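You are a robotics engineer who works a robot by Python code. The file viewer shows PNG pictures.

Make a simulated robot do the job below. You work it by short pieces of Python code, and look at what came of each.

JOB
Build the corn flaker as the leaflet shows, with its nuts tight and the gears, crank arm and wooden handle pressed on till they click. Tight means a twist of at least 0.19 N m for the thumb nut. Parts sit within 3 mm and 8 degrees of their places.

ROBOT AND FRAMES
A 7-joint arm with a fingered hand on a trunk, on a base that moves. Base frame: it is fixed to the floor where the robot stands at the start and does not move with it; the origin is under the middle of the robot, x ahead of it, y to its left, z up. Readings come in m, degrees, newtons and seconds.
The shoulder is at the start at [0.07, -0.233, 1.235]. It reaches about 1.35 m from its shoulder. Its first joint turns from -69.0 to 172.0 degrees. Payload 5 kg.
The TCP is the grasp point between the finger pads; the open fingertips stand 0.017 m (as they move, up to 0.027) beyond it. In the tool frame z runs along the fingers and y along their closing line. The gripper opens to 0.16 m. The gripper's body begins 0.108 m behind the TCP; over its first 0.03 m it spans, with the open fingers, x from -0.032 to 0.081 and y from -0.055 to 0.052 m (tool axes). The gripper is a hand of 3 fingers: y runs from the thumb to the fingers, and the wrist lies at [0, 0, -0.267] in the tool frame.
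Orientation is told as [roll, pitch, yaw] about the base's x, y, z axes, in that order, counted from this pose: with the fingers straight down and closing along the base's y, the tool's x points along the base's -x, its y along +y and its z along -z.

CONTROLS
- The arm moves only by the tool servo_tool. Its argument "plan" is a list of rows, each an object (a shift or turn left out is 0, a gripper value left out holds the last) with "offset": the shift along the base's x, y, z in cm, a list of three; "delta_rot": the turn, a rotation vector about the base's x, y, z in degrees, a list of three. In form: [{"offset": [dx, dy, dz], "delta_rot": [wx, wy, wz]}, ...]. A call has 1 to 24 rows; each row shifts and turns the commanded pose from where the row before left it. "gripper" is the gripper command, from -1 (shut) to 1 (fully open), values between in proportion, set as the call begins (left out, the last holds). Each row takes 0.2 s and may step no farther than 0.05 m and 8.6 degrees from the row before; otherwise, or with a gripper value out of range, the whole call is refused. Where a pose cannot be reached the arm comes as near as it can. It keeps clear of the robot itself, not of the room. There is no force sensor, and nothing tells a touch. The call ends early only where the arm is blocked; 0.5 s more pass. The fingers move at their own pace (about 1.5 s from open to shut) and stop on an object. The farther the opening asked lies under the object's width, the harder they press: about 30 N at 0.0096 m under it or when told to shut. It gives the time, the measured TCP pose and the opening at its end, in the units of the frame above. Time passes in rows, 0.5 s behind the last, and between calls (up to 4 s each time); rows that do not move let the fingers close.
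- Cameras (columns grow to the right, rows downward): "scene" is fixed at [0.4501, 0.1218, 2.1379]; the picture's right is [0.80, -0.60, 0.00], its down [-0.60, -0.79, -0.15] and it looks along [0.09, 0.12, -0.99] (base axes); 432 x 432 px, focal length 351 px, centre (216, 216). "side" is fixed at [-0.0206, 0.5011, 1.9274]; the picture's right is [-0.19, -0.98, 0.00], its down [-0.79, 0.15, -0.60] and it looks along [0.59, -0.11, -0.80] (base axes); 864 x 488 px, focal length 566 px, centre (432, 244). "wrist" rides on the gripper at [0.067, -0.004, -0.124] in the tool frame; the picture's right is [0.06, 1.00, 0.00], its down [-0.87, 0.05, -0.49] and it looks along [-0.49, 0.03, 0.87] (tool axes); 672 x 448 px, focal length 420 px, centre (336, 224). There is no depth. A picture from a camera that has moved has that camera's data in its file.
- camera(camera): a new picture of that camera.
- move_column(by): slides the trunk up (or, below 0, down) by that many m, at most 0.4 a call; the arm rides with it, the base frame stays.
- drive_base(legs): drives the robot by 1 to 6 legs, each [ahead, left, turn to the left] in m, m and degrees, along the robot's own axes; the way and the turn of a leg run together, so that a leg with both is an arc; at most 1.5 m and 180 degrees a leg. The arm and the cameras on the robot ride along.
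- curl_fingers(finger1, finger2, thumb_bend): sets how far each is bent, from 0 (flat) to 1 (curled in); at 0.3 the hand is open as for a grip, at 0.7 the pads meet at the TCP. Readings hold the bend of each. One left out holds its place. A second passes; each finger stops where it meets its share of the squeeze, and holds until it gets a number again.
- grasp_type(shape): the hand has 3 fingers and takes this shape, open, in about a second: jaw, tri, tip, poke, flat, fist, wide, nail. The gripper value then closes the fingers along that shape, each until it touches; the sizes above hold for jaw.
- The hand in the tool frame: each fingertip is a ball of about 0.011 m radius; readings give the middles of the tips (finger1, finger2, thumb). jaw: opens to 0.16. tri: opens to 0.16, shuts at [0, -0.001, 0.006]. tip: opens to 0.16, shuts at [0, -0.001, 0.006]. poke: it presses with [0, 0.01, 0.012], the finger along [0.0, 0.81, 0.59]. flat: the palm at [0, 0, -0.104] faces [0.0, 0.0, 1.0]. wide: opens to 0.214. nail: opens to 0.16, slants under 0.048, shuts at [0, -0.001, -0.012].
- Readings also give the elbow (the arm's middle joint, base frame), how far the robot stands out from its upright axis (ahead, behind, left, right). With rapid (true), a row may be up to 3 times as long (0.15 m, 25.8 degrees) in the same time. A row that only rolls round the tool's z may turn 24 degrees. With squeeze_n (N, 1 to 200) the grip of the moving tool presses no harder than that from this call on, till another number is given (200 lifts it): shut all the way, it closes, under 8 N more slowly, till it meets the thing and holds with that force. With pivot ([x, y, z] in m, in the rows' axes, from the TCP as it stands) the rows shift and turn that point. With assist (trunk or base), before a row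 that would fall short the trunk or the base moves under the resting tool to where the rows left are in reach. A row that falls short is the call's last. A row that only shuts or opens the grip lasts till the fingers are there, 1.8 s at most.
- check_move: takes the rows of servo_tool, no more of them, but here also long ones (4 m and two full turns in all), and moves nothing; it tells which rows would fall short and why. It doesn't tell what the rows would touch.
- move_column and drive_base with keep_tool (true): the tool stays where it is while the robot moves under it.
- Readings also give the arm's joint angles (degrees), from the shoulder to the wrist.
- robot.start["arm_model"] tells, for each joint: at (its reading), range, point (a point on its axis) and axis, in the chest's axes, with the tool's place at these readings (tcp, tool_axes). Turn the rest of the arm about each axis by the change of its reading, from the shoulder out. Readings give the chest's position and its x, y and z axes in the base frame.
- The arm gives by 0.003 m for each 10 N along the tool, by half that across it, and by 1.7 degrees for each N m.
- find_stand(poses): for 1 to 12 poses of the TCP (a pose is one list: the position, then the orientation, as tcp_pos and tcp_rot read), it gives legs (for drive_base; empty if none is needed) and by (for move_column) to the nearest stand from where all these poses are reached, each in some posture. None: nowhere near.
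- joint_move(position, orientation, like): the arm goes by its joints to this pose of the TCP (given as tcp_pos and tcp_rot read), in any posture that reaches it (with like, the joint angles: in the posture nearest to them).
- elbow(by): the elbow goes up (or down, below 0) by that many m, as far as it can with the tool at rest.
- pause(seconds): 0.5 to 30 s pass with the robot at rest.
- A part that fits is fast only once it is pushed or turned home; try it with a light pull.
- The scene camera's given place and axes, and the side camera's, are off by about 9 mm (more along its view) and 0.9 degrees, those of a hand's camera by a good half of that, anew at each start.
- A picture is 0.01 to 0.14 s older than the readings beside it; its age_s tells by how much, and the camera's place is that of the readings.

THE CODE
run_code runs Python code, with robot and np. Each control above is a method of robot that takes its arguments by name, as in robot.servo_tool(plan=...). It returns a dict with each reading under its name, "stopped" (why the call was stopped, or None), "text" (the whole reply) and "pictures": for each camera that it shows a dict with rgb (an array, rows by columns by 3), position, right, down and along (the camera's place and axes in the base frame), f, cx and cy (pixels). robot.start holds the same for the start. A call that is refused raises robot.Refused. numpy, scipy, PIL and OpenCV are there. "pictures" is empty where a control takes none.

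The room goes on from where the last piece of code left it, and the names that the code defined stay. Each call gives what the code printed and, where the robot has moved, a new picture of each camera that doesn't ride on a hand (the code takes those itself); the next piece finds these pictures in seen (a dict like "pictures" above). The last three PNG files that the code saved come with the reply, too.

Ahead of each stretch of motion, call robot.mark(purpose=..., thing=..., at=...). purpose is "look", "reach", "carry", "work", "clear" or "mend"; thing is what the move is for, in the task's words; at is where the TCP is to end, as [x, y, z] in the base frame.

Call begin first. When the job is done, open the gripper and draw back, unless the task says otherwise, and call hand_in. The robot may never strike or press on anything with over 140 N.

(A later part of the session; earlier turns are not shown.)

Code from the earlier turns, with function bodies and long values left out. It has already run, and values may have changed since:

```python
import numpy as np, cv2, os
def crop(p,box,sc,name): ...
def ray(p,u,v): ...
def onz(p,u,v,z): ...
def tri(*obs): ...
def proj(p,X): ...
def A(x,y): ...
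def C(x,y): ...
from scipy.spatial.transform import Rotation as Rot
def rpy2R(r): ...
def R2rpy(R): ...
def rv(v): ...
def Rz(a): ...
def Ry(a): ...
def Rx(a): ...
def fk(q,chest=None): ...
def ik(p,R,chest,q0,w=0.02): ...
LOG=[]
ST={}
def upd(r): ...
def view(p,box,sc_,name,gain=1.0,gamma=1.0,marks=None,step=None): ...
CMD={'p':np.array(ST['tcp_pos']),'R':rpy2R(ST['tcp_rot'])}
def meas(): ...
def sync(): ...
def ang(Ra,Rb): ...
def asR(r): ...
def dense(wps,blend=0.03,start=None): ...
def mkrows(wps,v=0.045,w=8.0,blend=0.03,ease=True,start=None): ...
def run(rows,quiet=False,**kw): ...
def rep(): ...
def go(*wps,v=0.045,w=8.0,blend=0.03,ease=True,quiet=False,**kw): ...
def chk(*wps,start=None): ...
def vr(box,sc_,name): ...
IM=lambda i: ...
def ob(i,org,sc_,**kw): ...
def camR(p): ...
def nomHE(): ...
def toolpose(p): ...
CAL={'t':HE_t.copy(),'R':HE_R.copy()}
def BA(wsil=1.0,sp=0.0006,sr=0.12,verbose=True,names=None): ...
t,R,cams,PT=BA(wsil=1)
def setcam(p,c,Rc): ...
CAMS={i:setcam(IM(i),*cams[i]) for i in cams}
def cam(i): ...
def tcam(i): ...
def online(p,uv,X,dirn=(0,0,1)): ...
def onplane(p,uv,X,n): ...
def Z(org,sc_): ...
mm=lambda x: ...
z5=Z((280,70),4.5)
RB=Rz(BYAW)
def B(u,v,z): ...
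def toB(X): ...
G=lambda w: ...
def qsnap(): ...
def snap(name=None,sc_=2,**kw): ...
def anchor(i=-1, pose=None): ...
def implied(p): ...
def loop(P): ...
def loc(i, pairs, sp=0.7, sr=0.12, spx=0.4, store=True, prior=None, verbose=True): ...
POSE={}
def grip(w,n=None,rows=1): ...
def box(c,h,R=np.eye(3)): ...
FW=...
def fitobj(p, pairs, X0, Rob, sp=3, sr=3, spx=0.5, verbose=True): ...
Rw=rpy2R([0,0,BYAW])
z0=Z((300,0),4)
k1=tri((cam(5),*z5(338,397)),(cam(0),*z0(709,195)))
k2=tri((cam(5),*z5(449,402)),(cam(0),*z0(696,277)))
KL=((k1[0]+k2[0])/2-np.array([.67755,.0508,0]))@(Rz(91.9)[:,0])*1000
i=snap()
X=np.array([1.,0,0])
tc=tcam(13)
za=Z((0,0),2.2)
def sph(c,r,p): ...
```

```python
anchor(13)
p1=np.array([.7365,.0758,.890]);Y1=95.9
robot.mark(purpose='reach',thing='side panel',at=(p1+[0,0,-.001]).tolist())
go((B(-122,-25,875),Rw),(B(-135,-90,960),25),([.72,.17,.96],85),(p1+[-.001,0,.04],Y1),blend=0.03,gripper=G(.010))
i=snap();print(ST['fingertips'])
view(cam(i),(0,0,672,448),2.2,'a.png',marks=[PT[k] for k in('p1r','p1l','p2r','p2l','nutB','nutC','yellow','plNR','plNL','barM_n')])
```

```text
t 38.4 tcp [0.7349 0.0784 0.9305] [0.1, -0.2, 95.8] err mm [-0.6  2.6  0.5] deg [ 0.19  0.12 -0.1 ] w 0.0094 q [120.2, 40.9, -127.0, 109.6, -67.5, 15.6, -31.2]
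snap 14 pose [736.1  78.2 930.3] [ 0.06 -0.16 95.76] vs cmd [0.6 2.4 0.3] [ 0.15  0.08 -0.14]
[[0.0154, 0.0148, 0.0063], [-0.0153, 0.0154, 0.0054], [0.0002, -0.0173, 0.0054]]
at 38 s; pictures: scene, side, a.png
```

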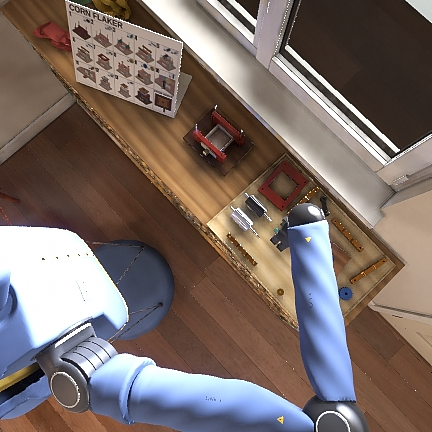

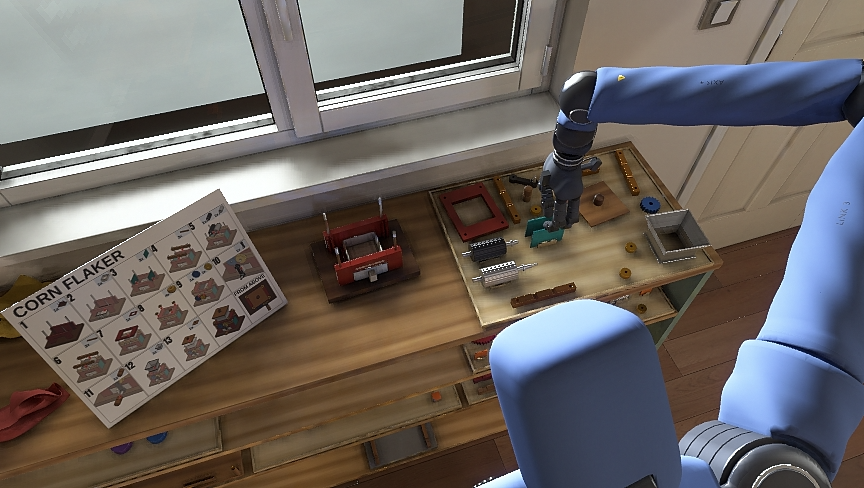

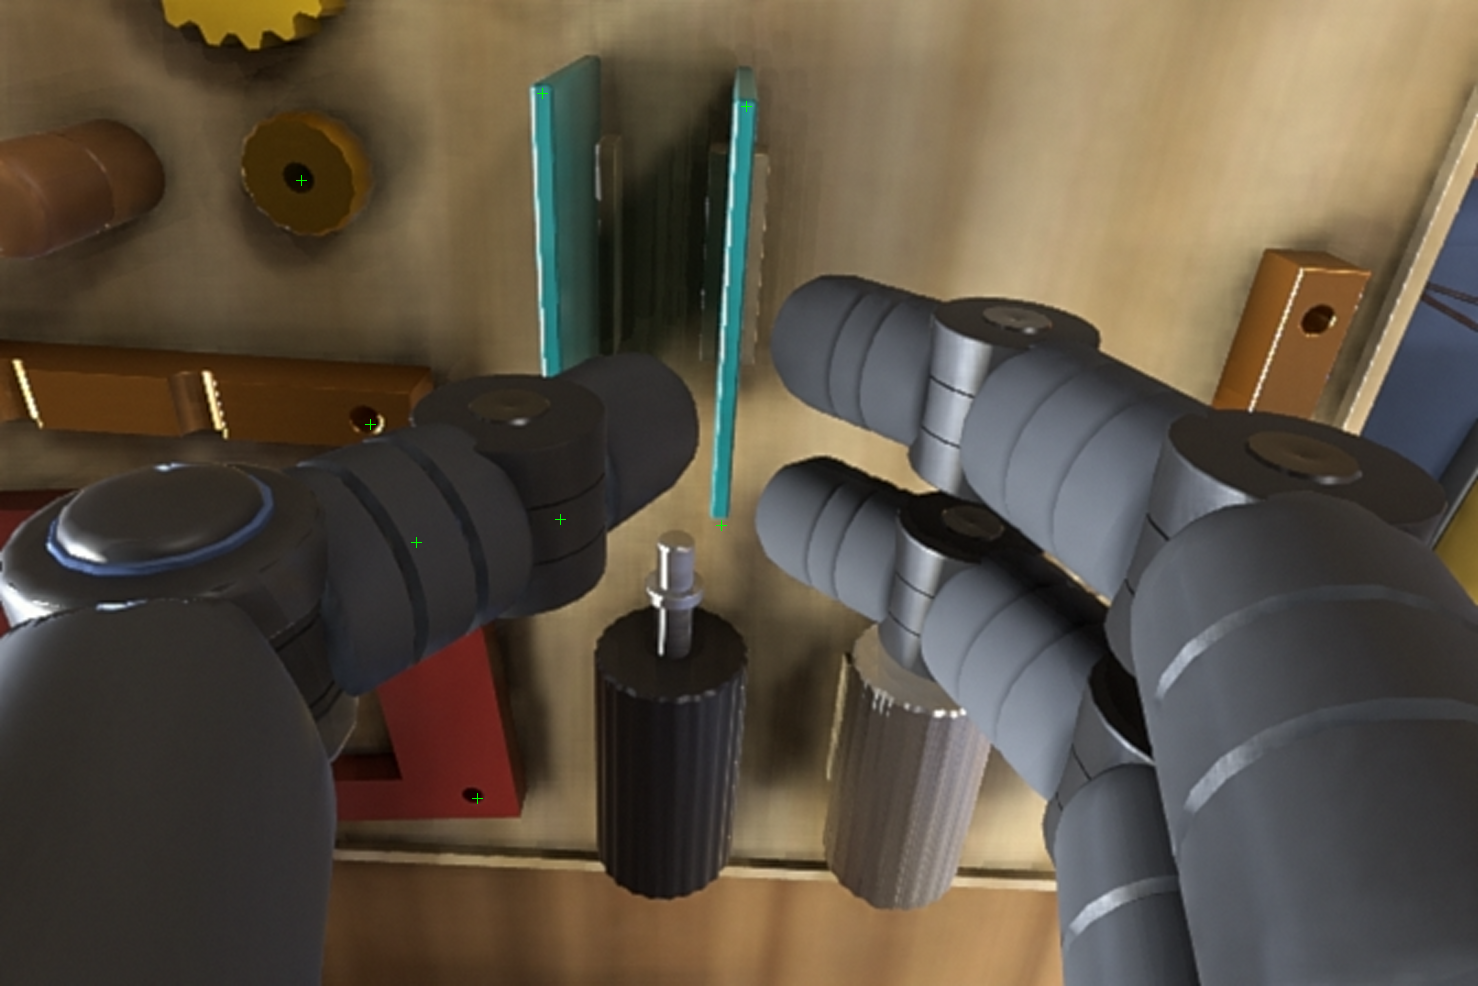

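```python
ob(14,(0,0),2.2,p1r=(746,100),p1l=(720,518),p2r=(541,87),nutC=(298,177),barM_n=(367,420),plNL=(472,795),barF_r=(1318,319))
ob(5,(200,0),7,barF_r=(305,1037))
ob(8,(160,0),2.8,p1r=(998,318),p2r=(1276,317),nutD=(112,750))
ob(8,(0,0),2,nutA=(631,665),barR_n=(1093,877),lid2=(933,772))
ob(5,(0,0),2,nutD=(525,627))
ob(9,(0,0),2,nutD=(312,684),nutA=(612,829),p1r=(1219,346))
ob(10,(0,0),2.2,fwFR=(223,901),fwFL=(1176,940),smRF=(447,910),smLF=(962,931),smRB=(454,969),fwBR=(241,961))
def reBA(**kw):
    global PT
    t,R,cams,P=BA(**kw);CAL['t'],CAL['R']=t,R;PT.update(P)
    for i in cams:
        CAMS[i]=setcam(IM(i),*cams[i]);Rt=cams[i][1]@R.T;POSE[i]=(cams[i][0]-Rt@t,Rt)
reBA(sp=0.0007)
for n,x in PT.items(): print(n,mm(x),end='; ')
print();print(mm(POSE[14][0]),R2rpy(POSE[14][1]))
for n in PT:
    if n[:2] in('fw','st','bw'): print(n,toB(PT[n]),end='; ')
```

```text
HE corr [-3.4592  0.6354 -0.2164 -0.034   0.0061 -0.1202 -0.5432  0.7116] sd [0.3879 0.4018 1.0834 0.0743 0.0878 0.0859 0.5331 0.5681] rms 0.2642579094069829
0 [-0.41 -0.65 -0.14 -0.01  0.01  0.15]
1 [-0.36 -0.39 -1.53  0.05 -0.05  0.04]
10 [ 0.4   0.62 -0.38 -0.01  0.02  0.02]
14 [-0.22  0.4   0.28 -0.01  0.12  0.1 ]
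2 [-0.13  0.2  -0.59 -0.06 -0.02  0.  ]
4 [-0.33 -0.34  1.1   0.07  0.04 -0.11]
5 [ 0.72  0.25 -0.22 -0.05 -0.03 -0.06]
8 [-0.09 -0.52  1.19 -0.02  0.09 -0.11]
9 [ 0.6   0.35  0.15  0.03  0.01 -0.03]
S [-0.07  0.05  0.09  0.01 -0.01  0.  ]
[(('lid2', 5), [-1.1, 0.3]), (('dr_kn', 0), [0.0, -0.9]), (('p1l', 1), [-0.8, -1.3])]
blue [ 796.9 -219.5  843.5]; barR_n [ 851.5 -200.5  846.7]; barR_f [ 979.  -210.7  847. ]; barB_l [931.8   4.4 845.9]; barM_n [819.5 127.6 847.1]; barM_f [947.6 140.4 847.4]; yellow [847.7  23.6 841.9]; nutA [ 679.2 -116.6  844.2]; nutB [778.7   9.2 843.5]; nutC [833.4  71.6 844.7]; plNR [810.  164.7 842. ]; plFR [935.3 189.1 842.4]; crH [953.   97.  842.9]; lid1 [757.3 -47.  839.4]; lid2 [ 784.  -157.   841.8]; lid4 [869.4 -19.  839.3]; dr_bx [720.8 -47.5 861.3]; dr_kx [717.1  51.8 861.8]; dr_kn [638.5  49.1 860.1]; p1r [740.7  35.  889.2]; p1l [732.4 116.2 889.2]; p2r [774.3  38.6 889.7]; p2l [765.7 119.8 890.5]; plNL [791.6 262.4 841.3]; plFL [916.7 286.9 841.7]; fwFR [728.4 426.5 902.7]; fwFL [702.4 575.9 902.2]; fwBR [743.8 428.9 902.5]; fwBL [717.1 578.9 903. ]; smRF [722.4 460.6 902.6]; smRB [737.3 463.1 902.7]; smLF [708.4 541.3 902.3]; smLB [723.2 544.6 903.3]; bwFR [827.3 443.6 902. ]; bwFL [800.7 593.  902.7]; bwBL [815.1 596.  904.1]; stFR [734.  438.7 969.3]; stFL [711.4 565.3 969.5]; stBR [832.2 456.3 970.5]; stBL [810.6 583.2 970. ]; bdFR [708.5 389.3 840.8]; bdBL [836.4 634.4 839.3]; barF_r [598.5  64.6 846.4]; nutD [612.2 -74.3 844.6]; 
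[735.9  78.6 930.6] [ 0.1885 -0.1545 95.8626]
fwFR [-57.8 -75.5 902.7]; fwFL [-57.1  76.1 902.2]; fwBR [-42.2 -75.9 902.5]; fwBL [-42.2  76.4 903. ]; bwFR [ 42.6 -76.1 902. ]; bwFL [ 42.7  75.6 902.7]; bwBL [ 57.4  76.  904.1]; stFR [-50.2 -64.5 969.3]; stFL [-50.1  64.1 969.5]; stBR [ 49.6 -64.5 970.5]; stBL [ 50.7  64.2 970. ];
at 38 s; pictures: none, as the robot has not moved
```

```python
anchor(pose=POSE[14])
p1=np.array([.73655,.0756,.8895])
go((p1+Rz(Y1)@[0,.0018,0],Y1),v=0.02)
grip(0,18)
i=snap()
view(cam(i),(0,0,672,448),2.2,'a.png',marks=[PT[k] for k in('p1r','p1l','p2r','p2l','nutB','nutC','yellow','plNR','plNL','barM_n')])
```

```text
t 39.6 tcp [0.734  0.0732 0.8891] [-0.1, 0.1, 95.6] err mm [-0.8 -2.2 -0.4] deg [-0.09 -0.11 -0.3 ] w 0.0094 q [116.2, 41.6, -126.4, 109.5, -66.6, 11.8, -31.5]
t 40.5 tcp [0.734  0.0732 0.8893] [-0.2, 0.1, 95.6] err mm [-0.8 -2.2 -0.2] deg [-0.08 -0.21 -0.3 ] w 0.0006 q [116.3, 41.6, -126.5, 109.5, -66.6, 11.7, -31.5]
tips [[15.7, 9.7, 5.3], [-14.7, 10.6, 5.6], [0.0, -11.3, 4.3]] [0.7, 0.7, 0.7]
snap 15 pose [735.   73.2 889.6] [-0.21  0.09 95.71] vs cmd [ 0.2 -2.2  0.1] [-0.07 -0.22 -0.19]
at 41 s; pictures: scene, side, a.png
```

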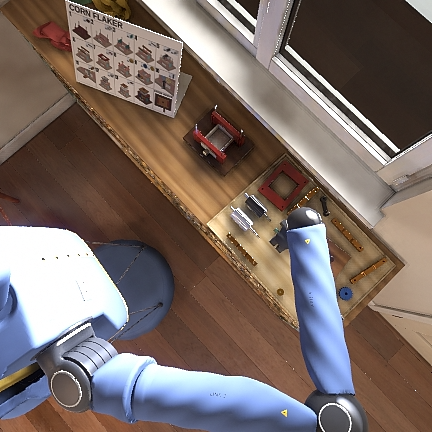

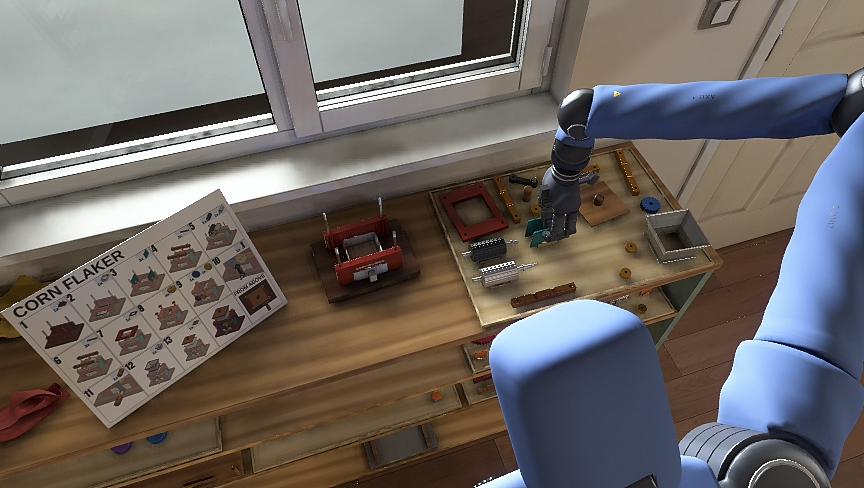

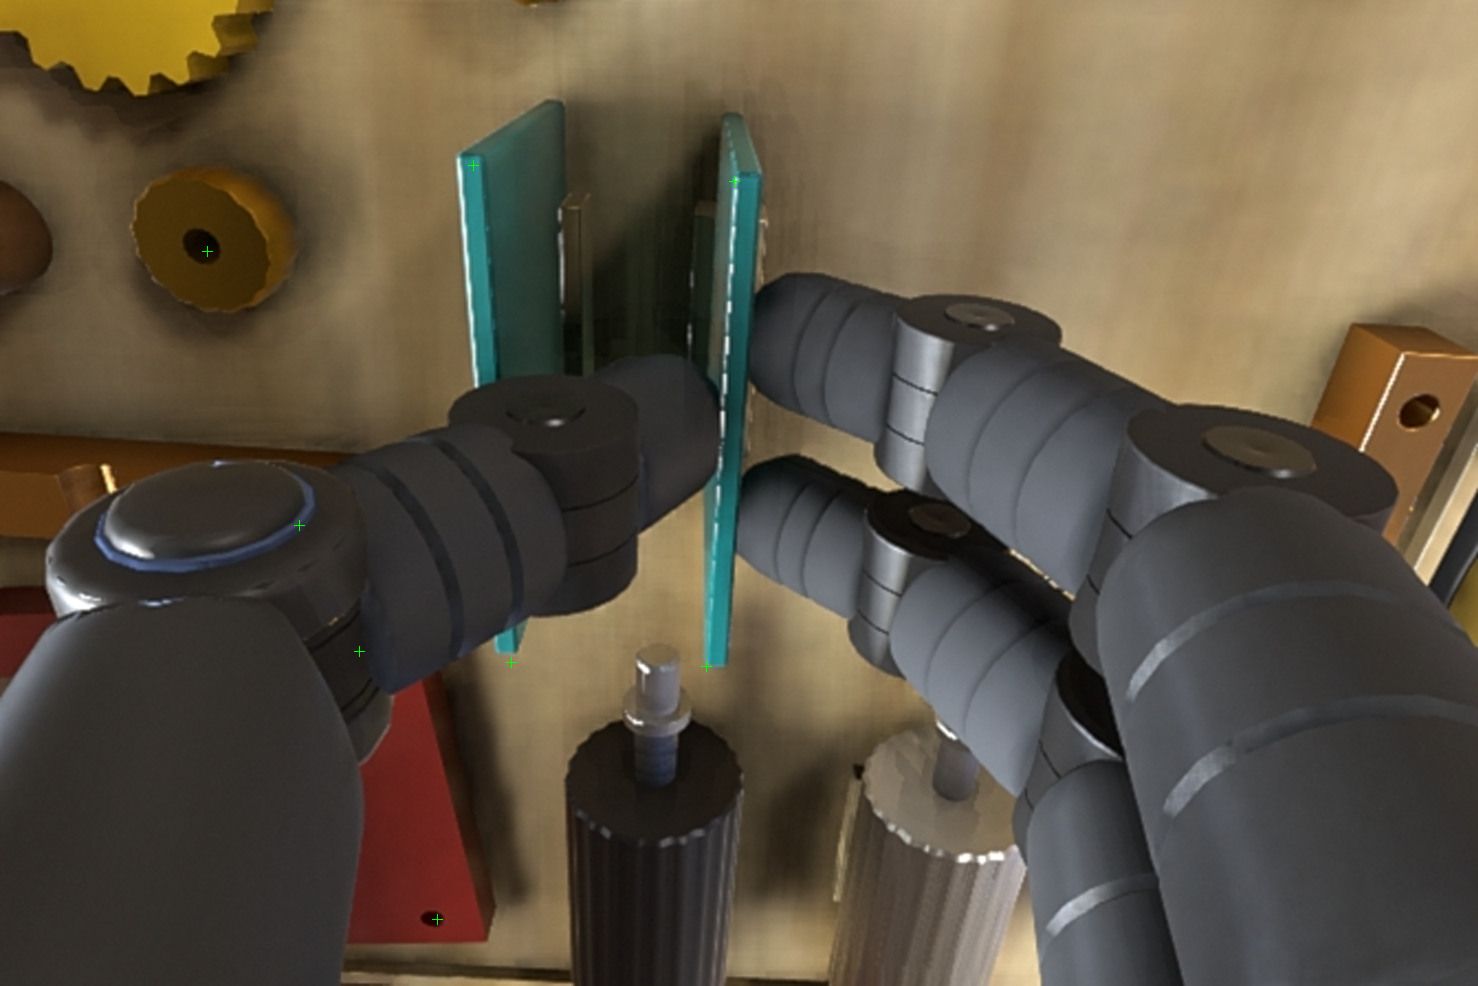

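```python
anchor(15)
c=CMD['p'].copy()
robot.mark(purpose='carry',thing='side panel',at=B(-2,66,901).tolist())
go((c+[0,0,.03],CMD['R']),v=0.02,quiet=True,ease=False)
go((c+[0,0.01,.12],90),(B(-2,-100,1050),15),(B(-2,66,1045),Rw),(B(-2,66,974),Rw),blend=0.03)
i=snap()
RIB=[loop([B(su*36,sv*a,898.5),B(su*36,sv*b,898.5),B(su*42.5,sv*b,898.5),B(su*42.5,sv*a,898.5)]) for su in(-1,1) for sv in(-1,1) for a,b in[(59.7,63),(69,72.4)]]
WT=[loop([B(su*42.5,-76,902.5),B(su*42.5,76,902.5),B(su*57.5,76,902.5),B(su*57.5,-76,902.5)]) for su in(-1,1)]
view(cam(i),(0,0,672,448),2.2,'a.png',marks=RIB+WT)
view(cam(i),(250,30,430,340),4,'b.png',gamma=0.8)
```

```text
t 46.2 tcp [0.7572 0.5738 0.9732] [-0.2, 0.0, 10.3] err mm [-1.2 -1.9 -0.8] deg [-0.2  -0.04  0.16] w 0.0013 q [113.9, -3.6, -112.6, 83.1, -69.1, 26.2, 76.4]
snap 16 pose [757.5 573.4 972.7] [-0.22  0.06 10.37] vs cmd [-0.9 -2.2 -1.3] [-0.22  0.02  0.23]
at 46 s; pictures: scene, side, a.png, b.png
```

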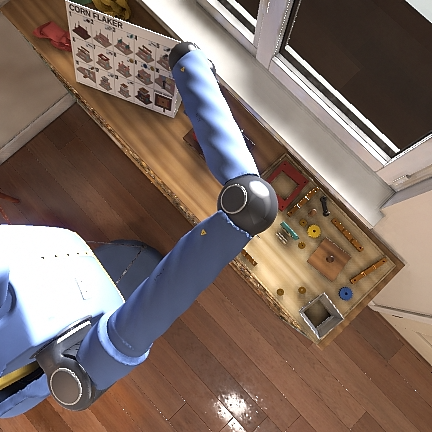

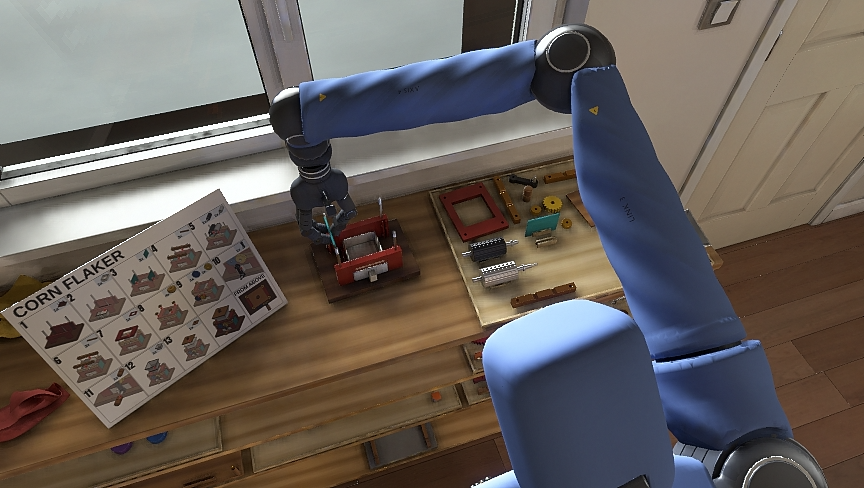

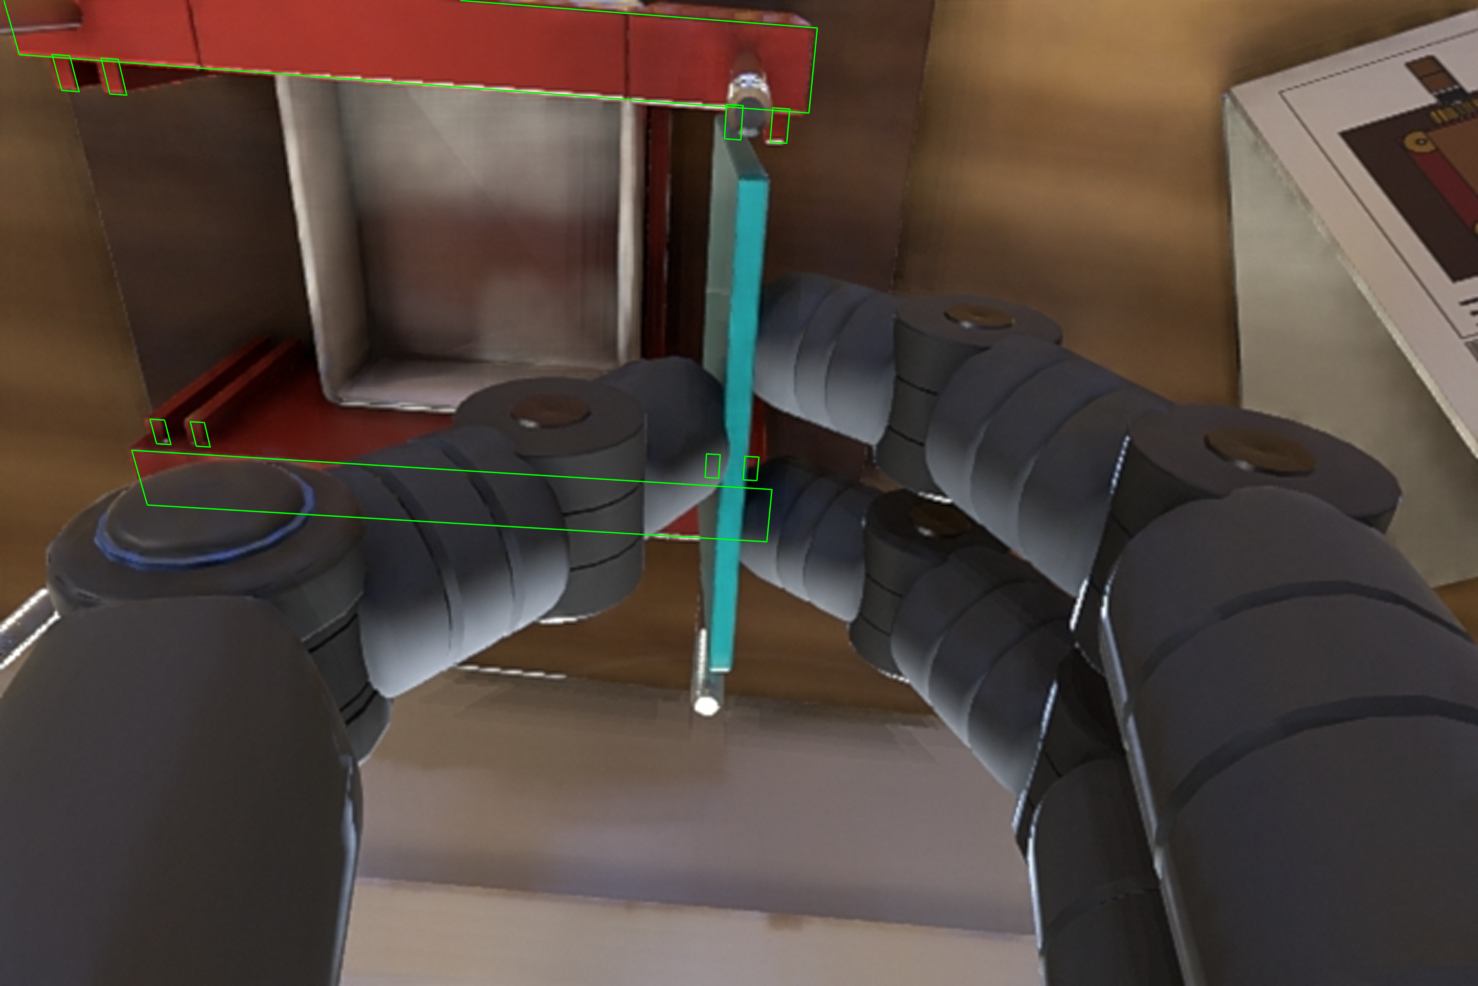

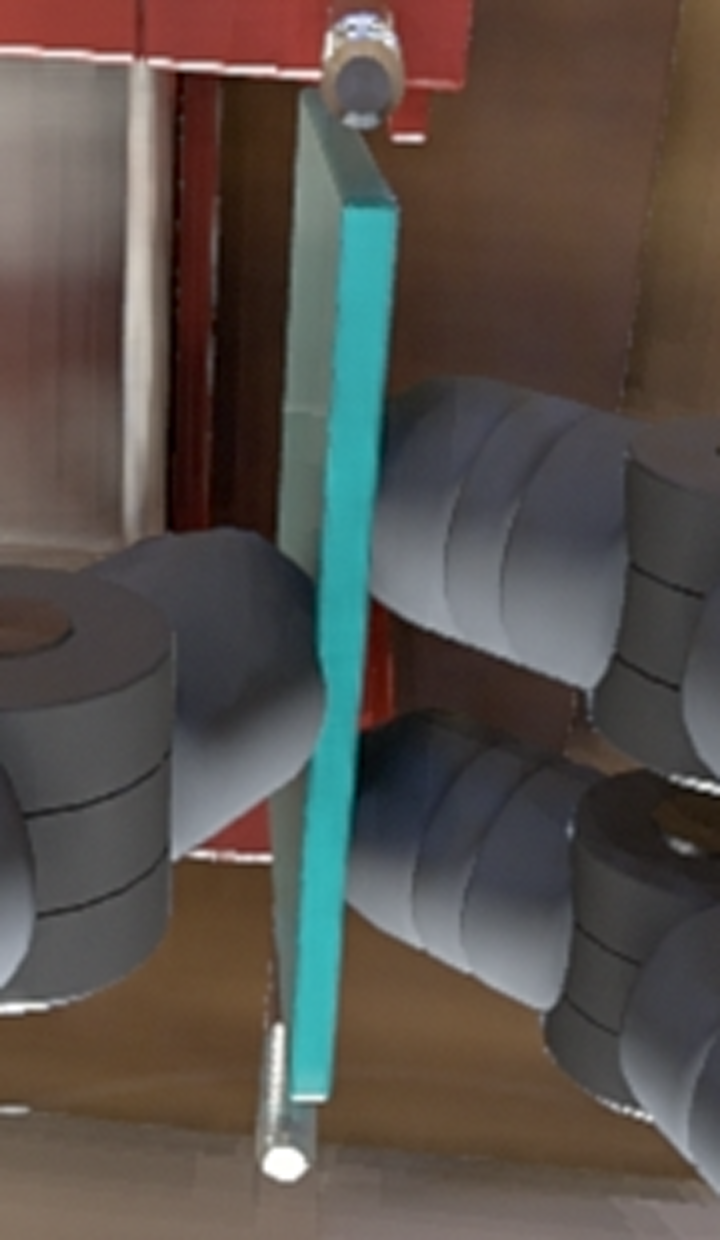

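```python
zb=Z((250,30),4);za=Z((0,0),2.2)
STZ=969.7
stud=lambda su,sv,z=None: B(su*50.1,sv*64.4,z or STZ)
pt,Rt=loc(16,[(stud(-1,1),zb(362,85)),(stud(1,1),zb(284,1163)),(B(-42.4,76,902.5),zb(466,89)),(B(-42.4,41,902.5),zb(139,61)),(B(-42.4,-41,902.5),za(200,69)),(B(42.5,-76,902.5),za(132,449))])
print(toB(pt),R2rpy(Rt))
Xp,Rp=fitobj(cam(16),[((-41,-1.85,0),zb(343,205)),((-41,1.85,0),zb(398,207)),((41,-1.85,0),zb(291,1101)),((41,1.85,0),zb(328,1102)),((-41,-1.85,-60),zb(300,88))],pt+RB@[.002,0,0],RB,sp=np.array([3,3,1]),sr=np.array([6,2,3]))
print(toB(Xp),Rot.from_matrix(RB.T@Rp).as_rotvec(degrees=True),[toB(Xp+Rp@[u,0,-.06]) for u in(-.041,.041)])
def inhand(X,Ro,pose): return pose[1].T@(X-pose[0]),pose[1].T@Ro
def toolfor(h,X,Ro):
    Rt=Ro@h[1].T;return X-Rt@h[0],Rt
H=inhand(Xp,Rp,(pt,Rt));print(mm(H[0]))
print([toB(onz(cam(16),*za(*xy),.872)) for xy in[(335,405),(460,413)]])
```

```text
loc 16 corr [-0.31  1.21 -0.79 -0.4  -0.11  0.03] res [[-0.1, 0.1], [0.9, -0.4], [-0.4, -0.3], [0.1, 0.5], [0.5, -0.2], [-1.3, 0.2]]
[ -3.4  65.2 971.9] [-0.6325  0.0286 10.3971]
fit corr [-0.33  0.56  1.06 -4.82 -0.95  0.34] res [[0.4, -0.1], [-0.4, 0.1], [-0.2, 0.1], [0.2, -0.2], [0.0, 0.0]]
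[ -1.6  65.8 972.9] [-4.91   -0.0839  0.3373] [array([-42.5,  60.5, 913.1]), array([ 39.5,  60.9, 913.2])]
[-1.8  0.6 -1.1]
[array([ 41.9, -39.4, 872. ]), array([ 41.8,  -6.3, 872. ])]
at 46 s; pictures: none, as the robot has not moved
```

```python
anchor(pose=(pt,Rt))
go(toolfor(H,B(0,66,965),RB),v=0.01,w=3)
i=snap()
PAN=box([0,0,-.03],[.041,.00185,.03])
def held(H,pose,P): return pose[0]+(H[0]+P@H[1].T)@pose[1].T
view(cam(i),(0,0,672,448),2.2,'a.png',marks=RIB+WT)
view(cam(i),(250,10,430,340),4,'b.png',gamma=0.8,marks=[held(H,toolpose(LOG[i]),PAN)])
```

```text
t 47.1 tcp [0.7596 0.5752 0.9645] [4.6, 0.1, 10.3] err mm [ 0.9 -0.   0.6] deg [0.32 0.05 0.23] w 0.001 q [111.9, -0.3, -111.0, 84.9, -66.0, 24.7, 77.1]
snap 17 pose [759.4 574.3 964.4] [ 4.59  0.09 10.28] vs cmd [ 0.7 -0.9  0.6] [0.31 0.04 0.21]
at 47 s; pictures: scene, side, a.png, b.png
```

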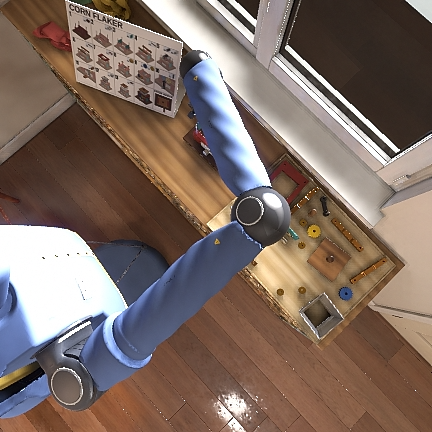

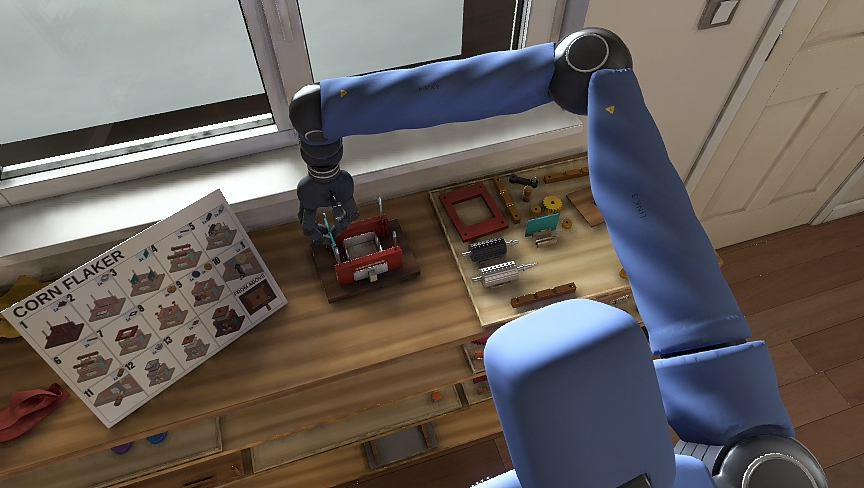

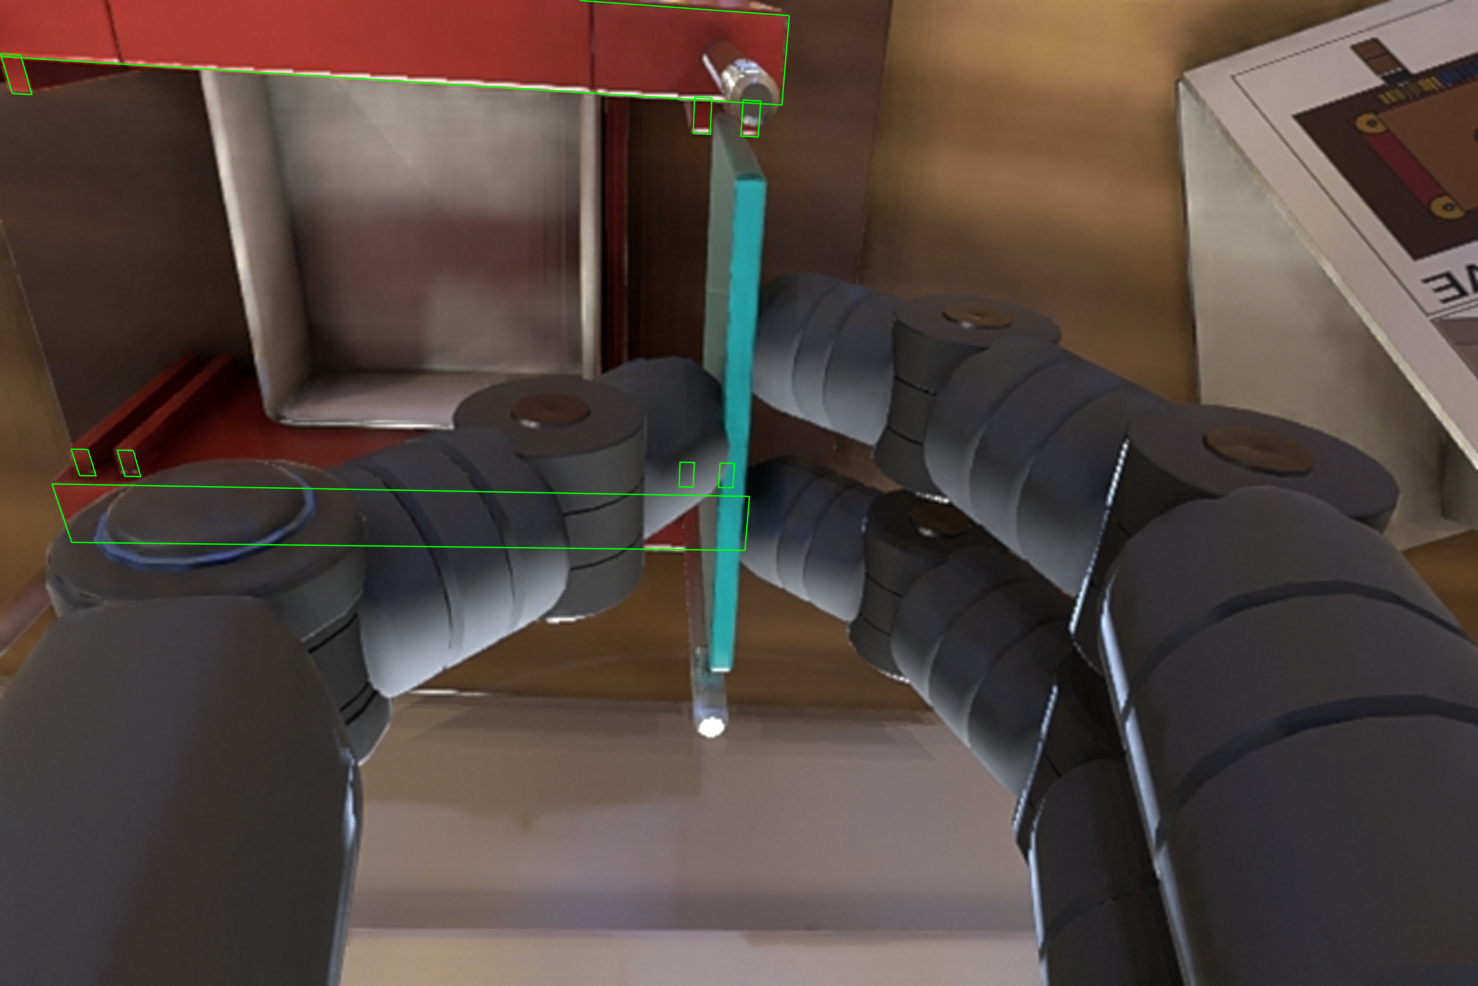

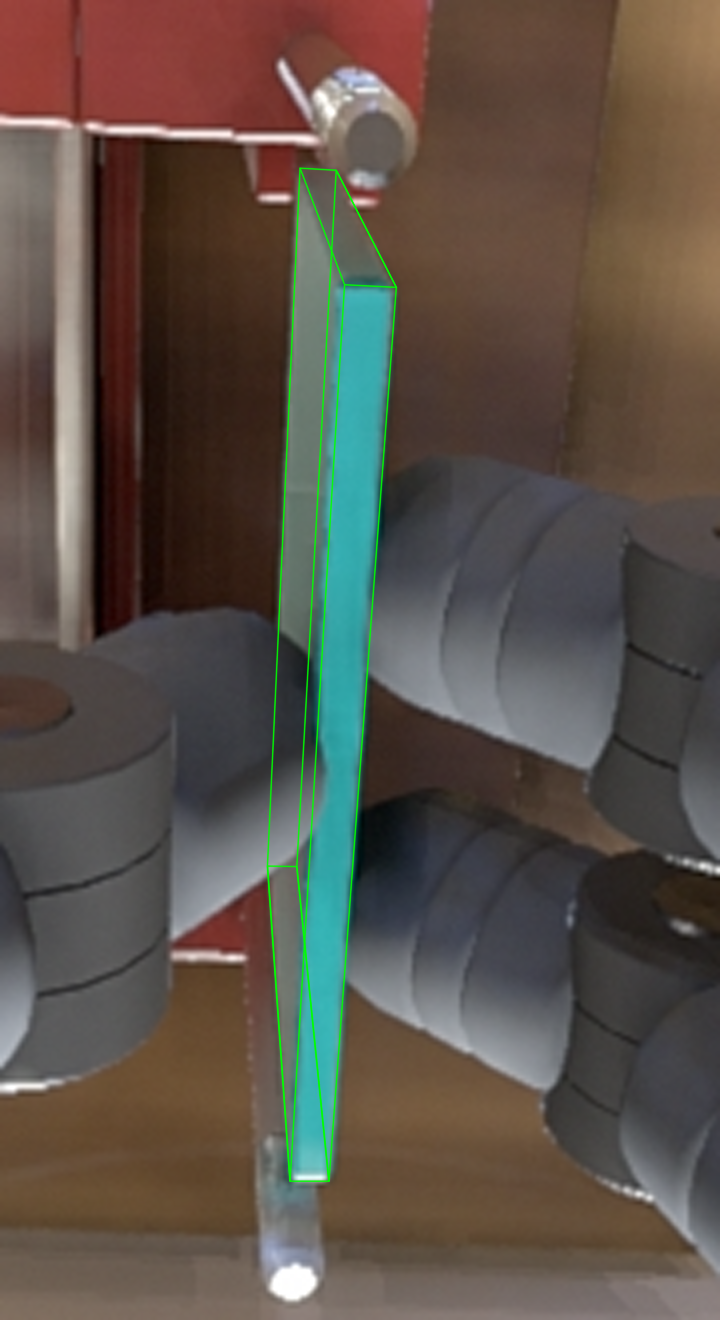

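```python
zb=Z((250,10),4)
pt,Rt=loc(17,[(stud(-1,1),zb(373,143)),(stud(1,1),zb(292,1280)),(B(-42.4,76,902.5),za(780,104)),(B(-42.4,41,902.5),zb(77,127)),(B(-42.4,-41,902.5),za(121,63)),(B(-35.8,61.4,898.5),zb(276,202)),(B(-35.8,70.7,898.5),zb(362,206))])
print(toB(pt),R2rpy(Rt),[toB(x) for x in held(H,(pt,Rt),np.array([[-.041,0,-.06],[.041,0,-.06],[-.041,0,0],[.041,0,0]]))])
print(toB(onz(cam(17),*zb(205,960),.9025)))
```

```text
loc 17 corr [ 0.19  0.57 -0.15 -0.23 -0.04  0.01] res [[0.1, 0.0], [0.5, -0.3], [0.3, -0.0], [0.1, 0.1], [-0.2, -0.2], [-0.5, 0.1], [-0.3, 0.4]]
[ -1.   65.  964.3] [ 4.3591  0.0941 10.2866] [array([-40.2,  65.4, 905.4]), array([ 41.8,  65.7, 905.4]), array([-40.2,  65.3, 965.4]), array([ 41.8,  65.7, 965.4])]
[ 57.9  56.5 902.5]
at 47 s; pictures: none, as the robot has not moved
```

```python
anchor(pose=(pt,Rt))
go(toolfor(H,B(0,66,963.5),RB),toolfor(H,B(0,66,948),RB),v=0.007,blend=0.001)
i=snap()
view(cam(i),(200,0,480,340),3.5,'b.png',gamma=0.8,marks=[held(H,toolpose(LOG[i]),PAN)])
```

```text
t 48.1 tcp [0.7579 0.5765 0.9566] [5.0, 0.0, 9.6] err mm [-0.8  1.3  9.7] deg [ 0.73  0.02 -0.47] w 0.0019 q [111.3, -0.5, -111.5, 84.8, -65.2, 24.1, 77.8]
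snap 18 pose [758.  575.8 956.6] [5.02 0.01 9.62] vs cmd [-0.8  0.6  9.7] [ 0.74  0.04 -0.44]
at 48 s; pictures: scene, side, b.png
```

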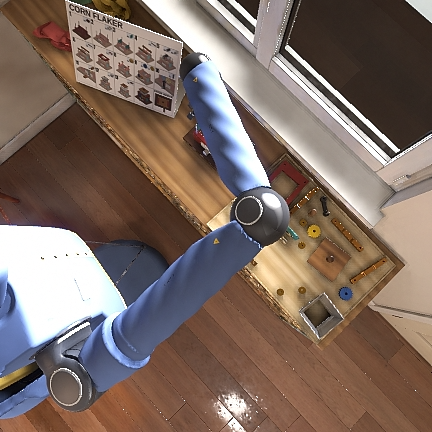

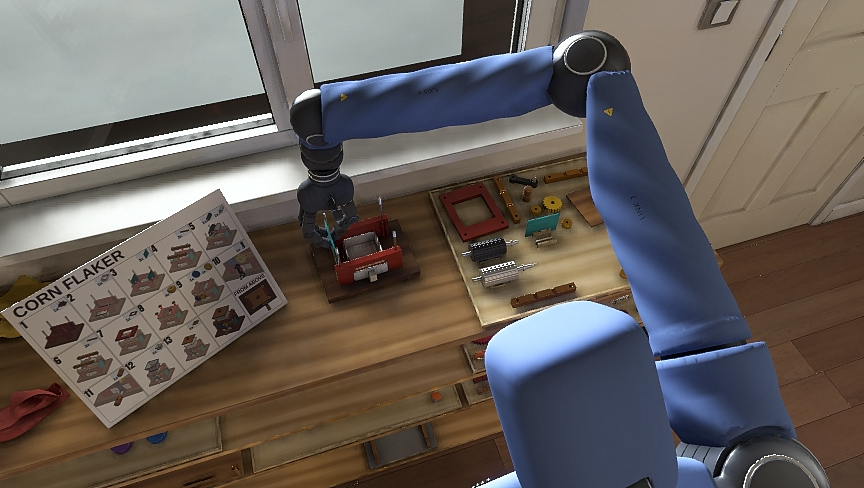

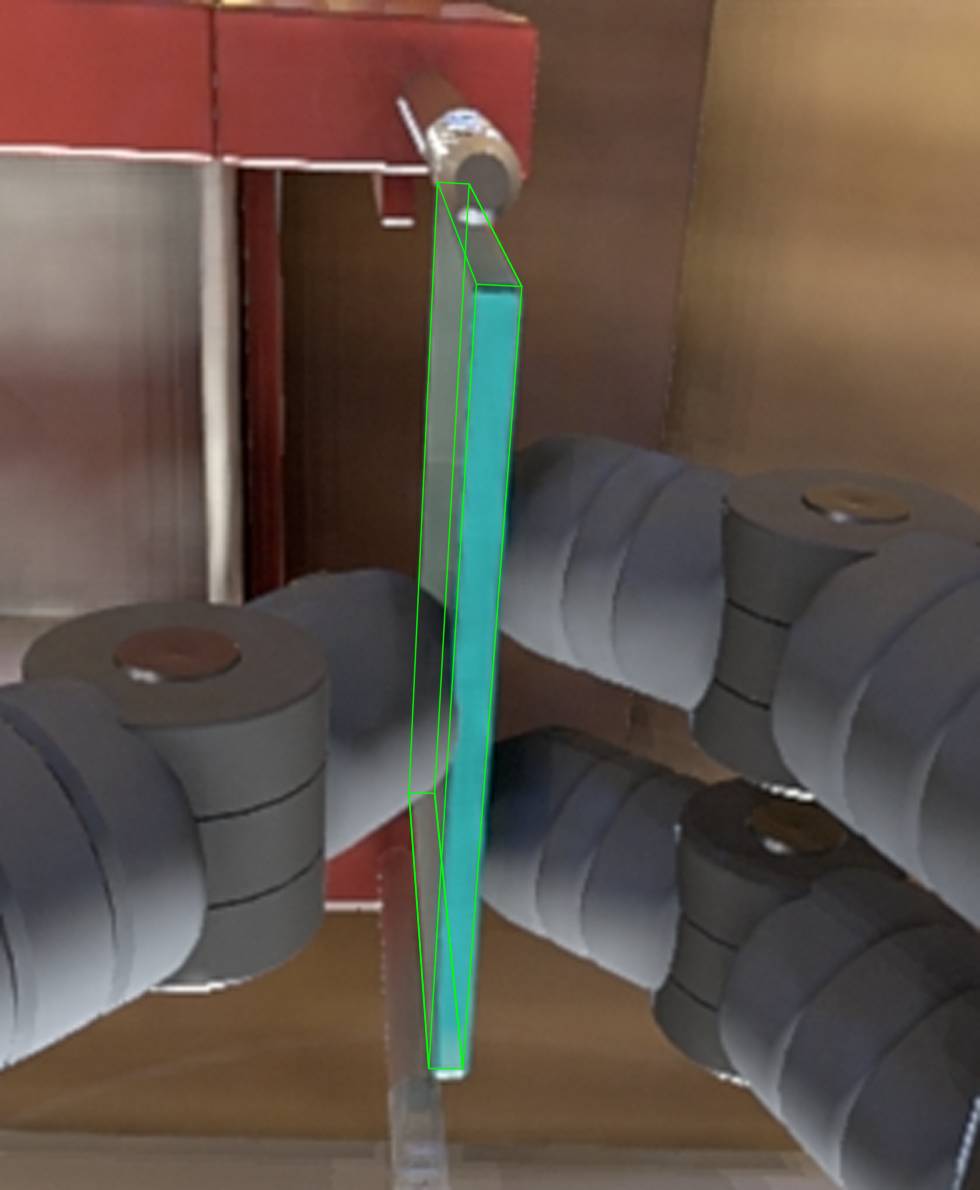

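```python
zb=Z((200,0),3.5)
pt,Rt=loc(18,[(stud(-1,1),zb(482,180)),(B(-57.5,76,902.5),zb(538,24)),(B(-42.4,41,902.5),zb(214,162)),(B(-57.5,41,902.5),zb(214,10)),(B(-35.8,61.4,898.5),zb(397,225))])
print(toB(pt),R2rpy(Rt),[toB(x) for x in held(H,(pt,Rt),np.array([[-.041,0,-.06],[.041,0,-.06],[-.041,0,0],[.041,0,0]]))])
robot.mark(purpose='mend',thing='side panel',at=toolfor(H,B(0,66,961),RB)[0].tolist())
def rel(du=0,dv=0,dz=0,rot=(0,0,0),**kw):
    return go((CMD['p']+RB@np.array([du,dv,dz])/1000,rv(RB@np.array(rot,float))@CMD['R']),**kw)
rel(0,-1.0,13,v=0.007)
i=snap()
view(cam(i),(200,0,480,340),3.5,'b.png',gamma=0.8,marks=[held(H,toolpose(LOG[i]),PAN)])
```

```text
loc 18 corr [ 0.83  0.41  0.28 -0.13 -0.   -0.09] res [[0.3, 0.1], [-0.2, 0.8], [0.6, -0.3], [-0.7, -0.5], [-0.2, 0.1]]
[ -1.5  66.4 956.9] [4.8859 0.0317 9.5324] [array([-40.7,  67.9, 897.9]), array([ 41.3,  67.2, 898. ]), array([-40.7,  67.3, 957.9]), array([ 41.3,  66.5, 958. ])]
t 49.0 tcp [0.7581 0.5761 0.9589] [4.7, 0.3, 9.7] err mm [-0.8  1.9 -1. ] deg [ 0.38  0.26 -0.37] w 0.0017 q [111.6, -0.4, -111.2, 85.0, -65.6, 24.3, 77.8]
snap 19 pose [758.3 575.6 959.5] [4.78 0.28 9.68] vs cmd [-0.6  1.4 -0.4] [ 0.47  0.26 -0.38]
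at 49 s; pictures: scene, side, b.png
```

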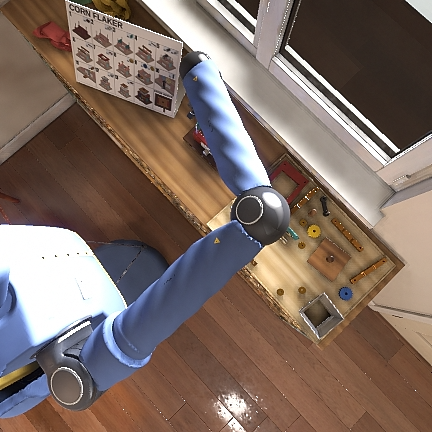

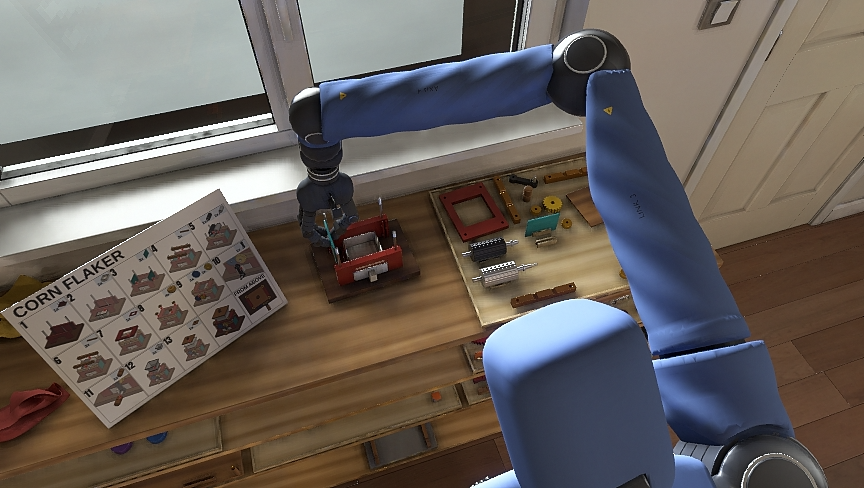

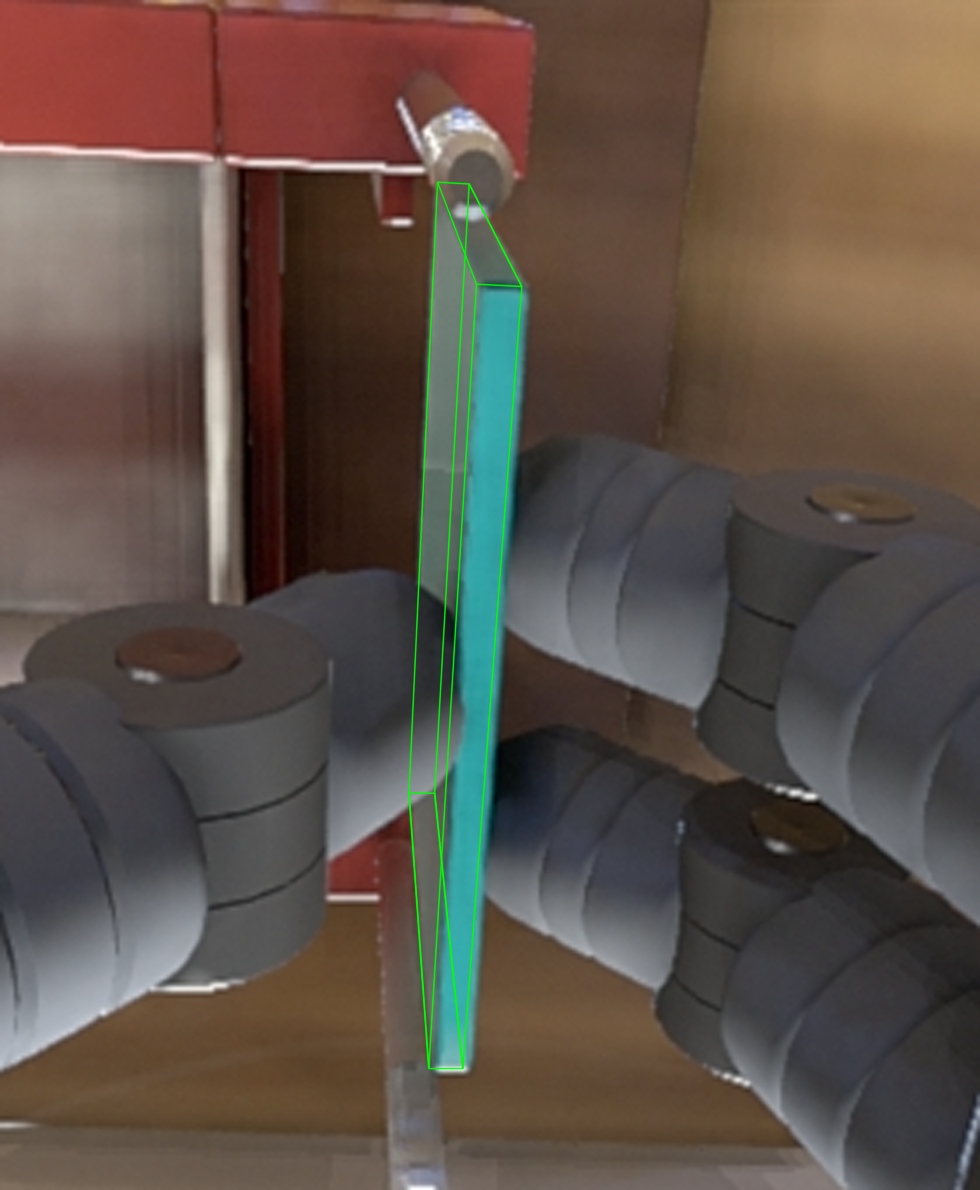

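```python
rel(0,-2.0,0,rot=(0,0,0.4))
i=snap()
view(cam(i),(200,0,480,360),3.5,'b.png',gamma=0.8)
```

```text
t 49.4 tcp [0.7577 0.5729 0.9595] [5.0, 0.1, 10.2] err mm [-1.5  0.6 -0.4] deg [ 0.71  0.12 -0.27] w 0.0017 q [111.6, -0.1, -111.2, 85.3, -65.6, 24.3, 77.3]
snap 20 pose [758.1 573.3 960.1] [ 4.93  0.15 10.19] vs cmd [-1.2  1.   0.3] [ 0.63  0.16 -0.28]
at 49 s; pictures: scene, side, b.png
```

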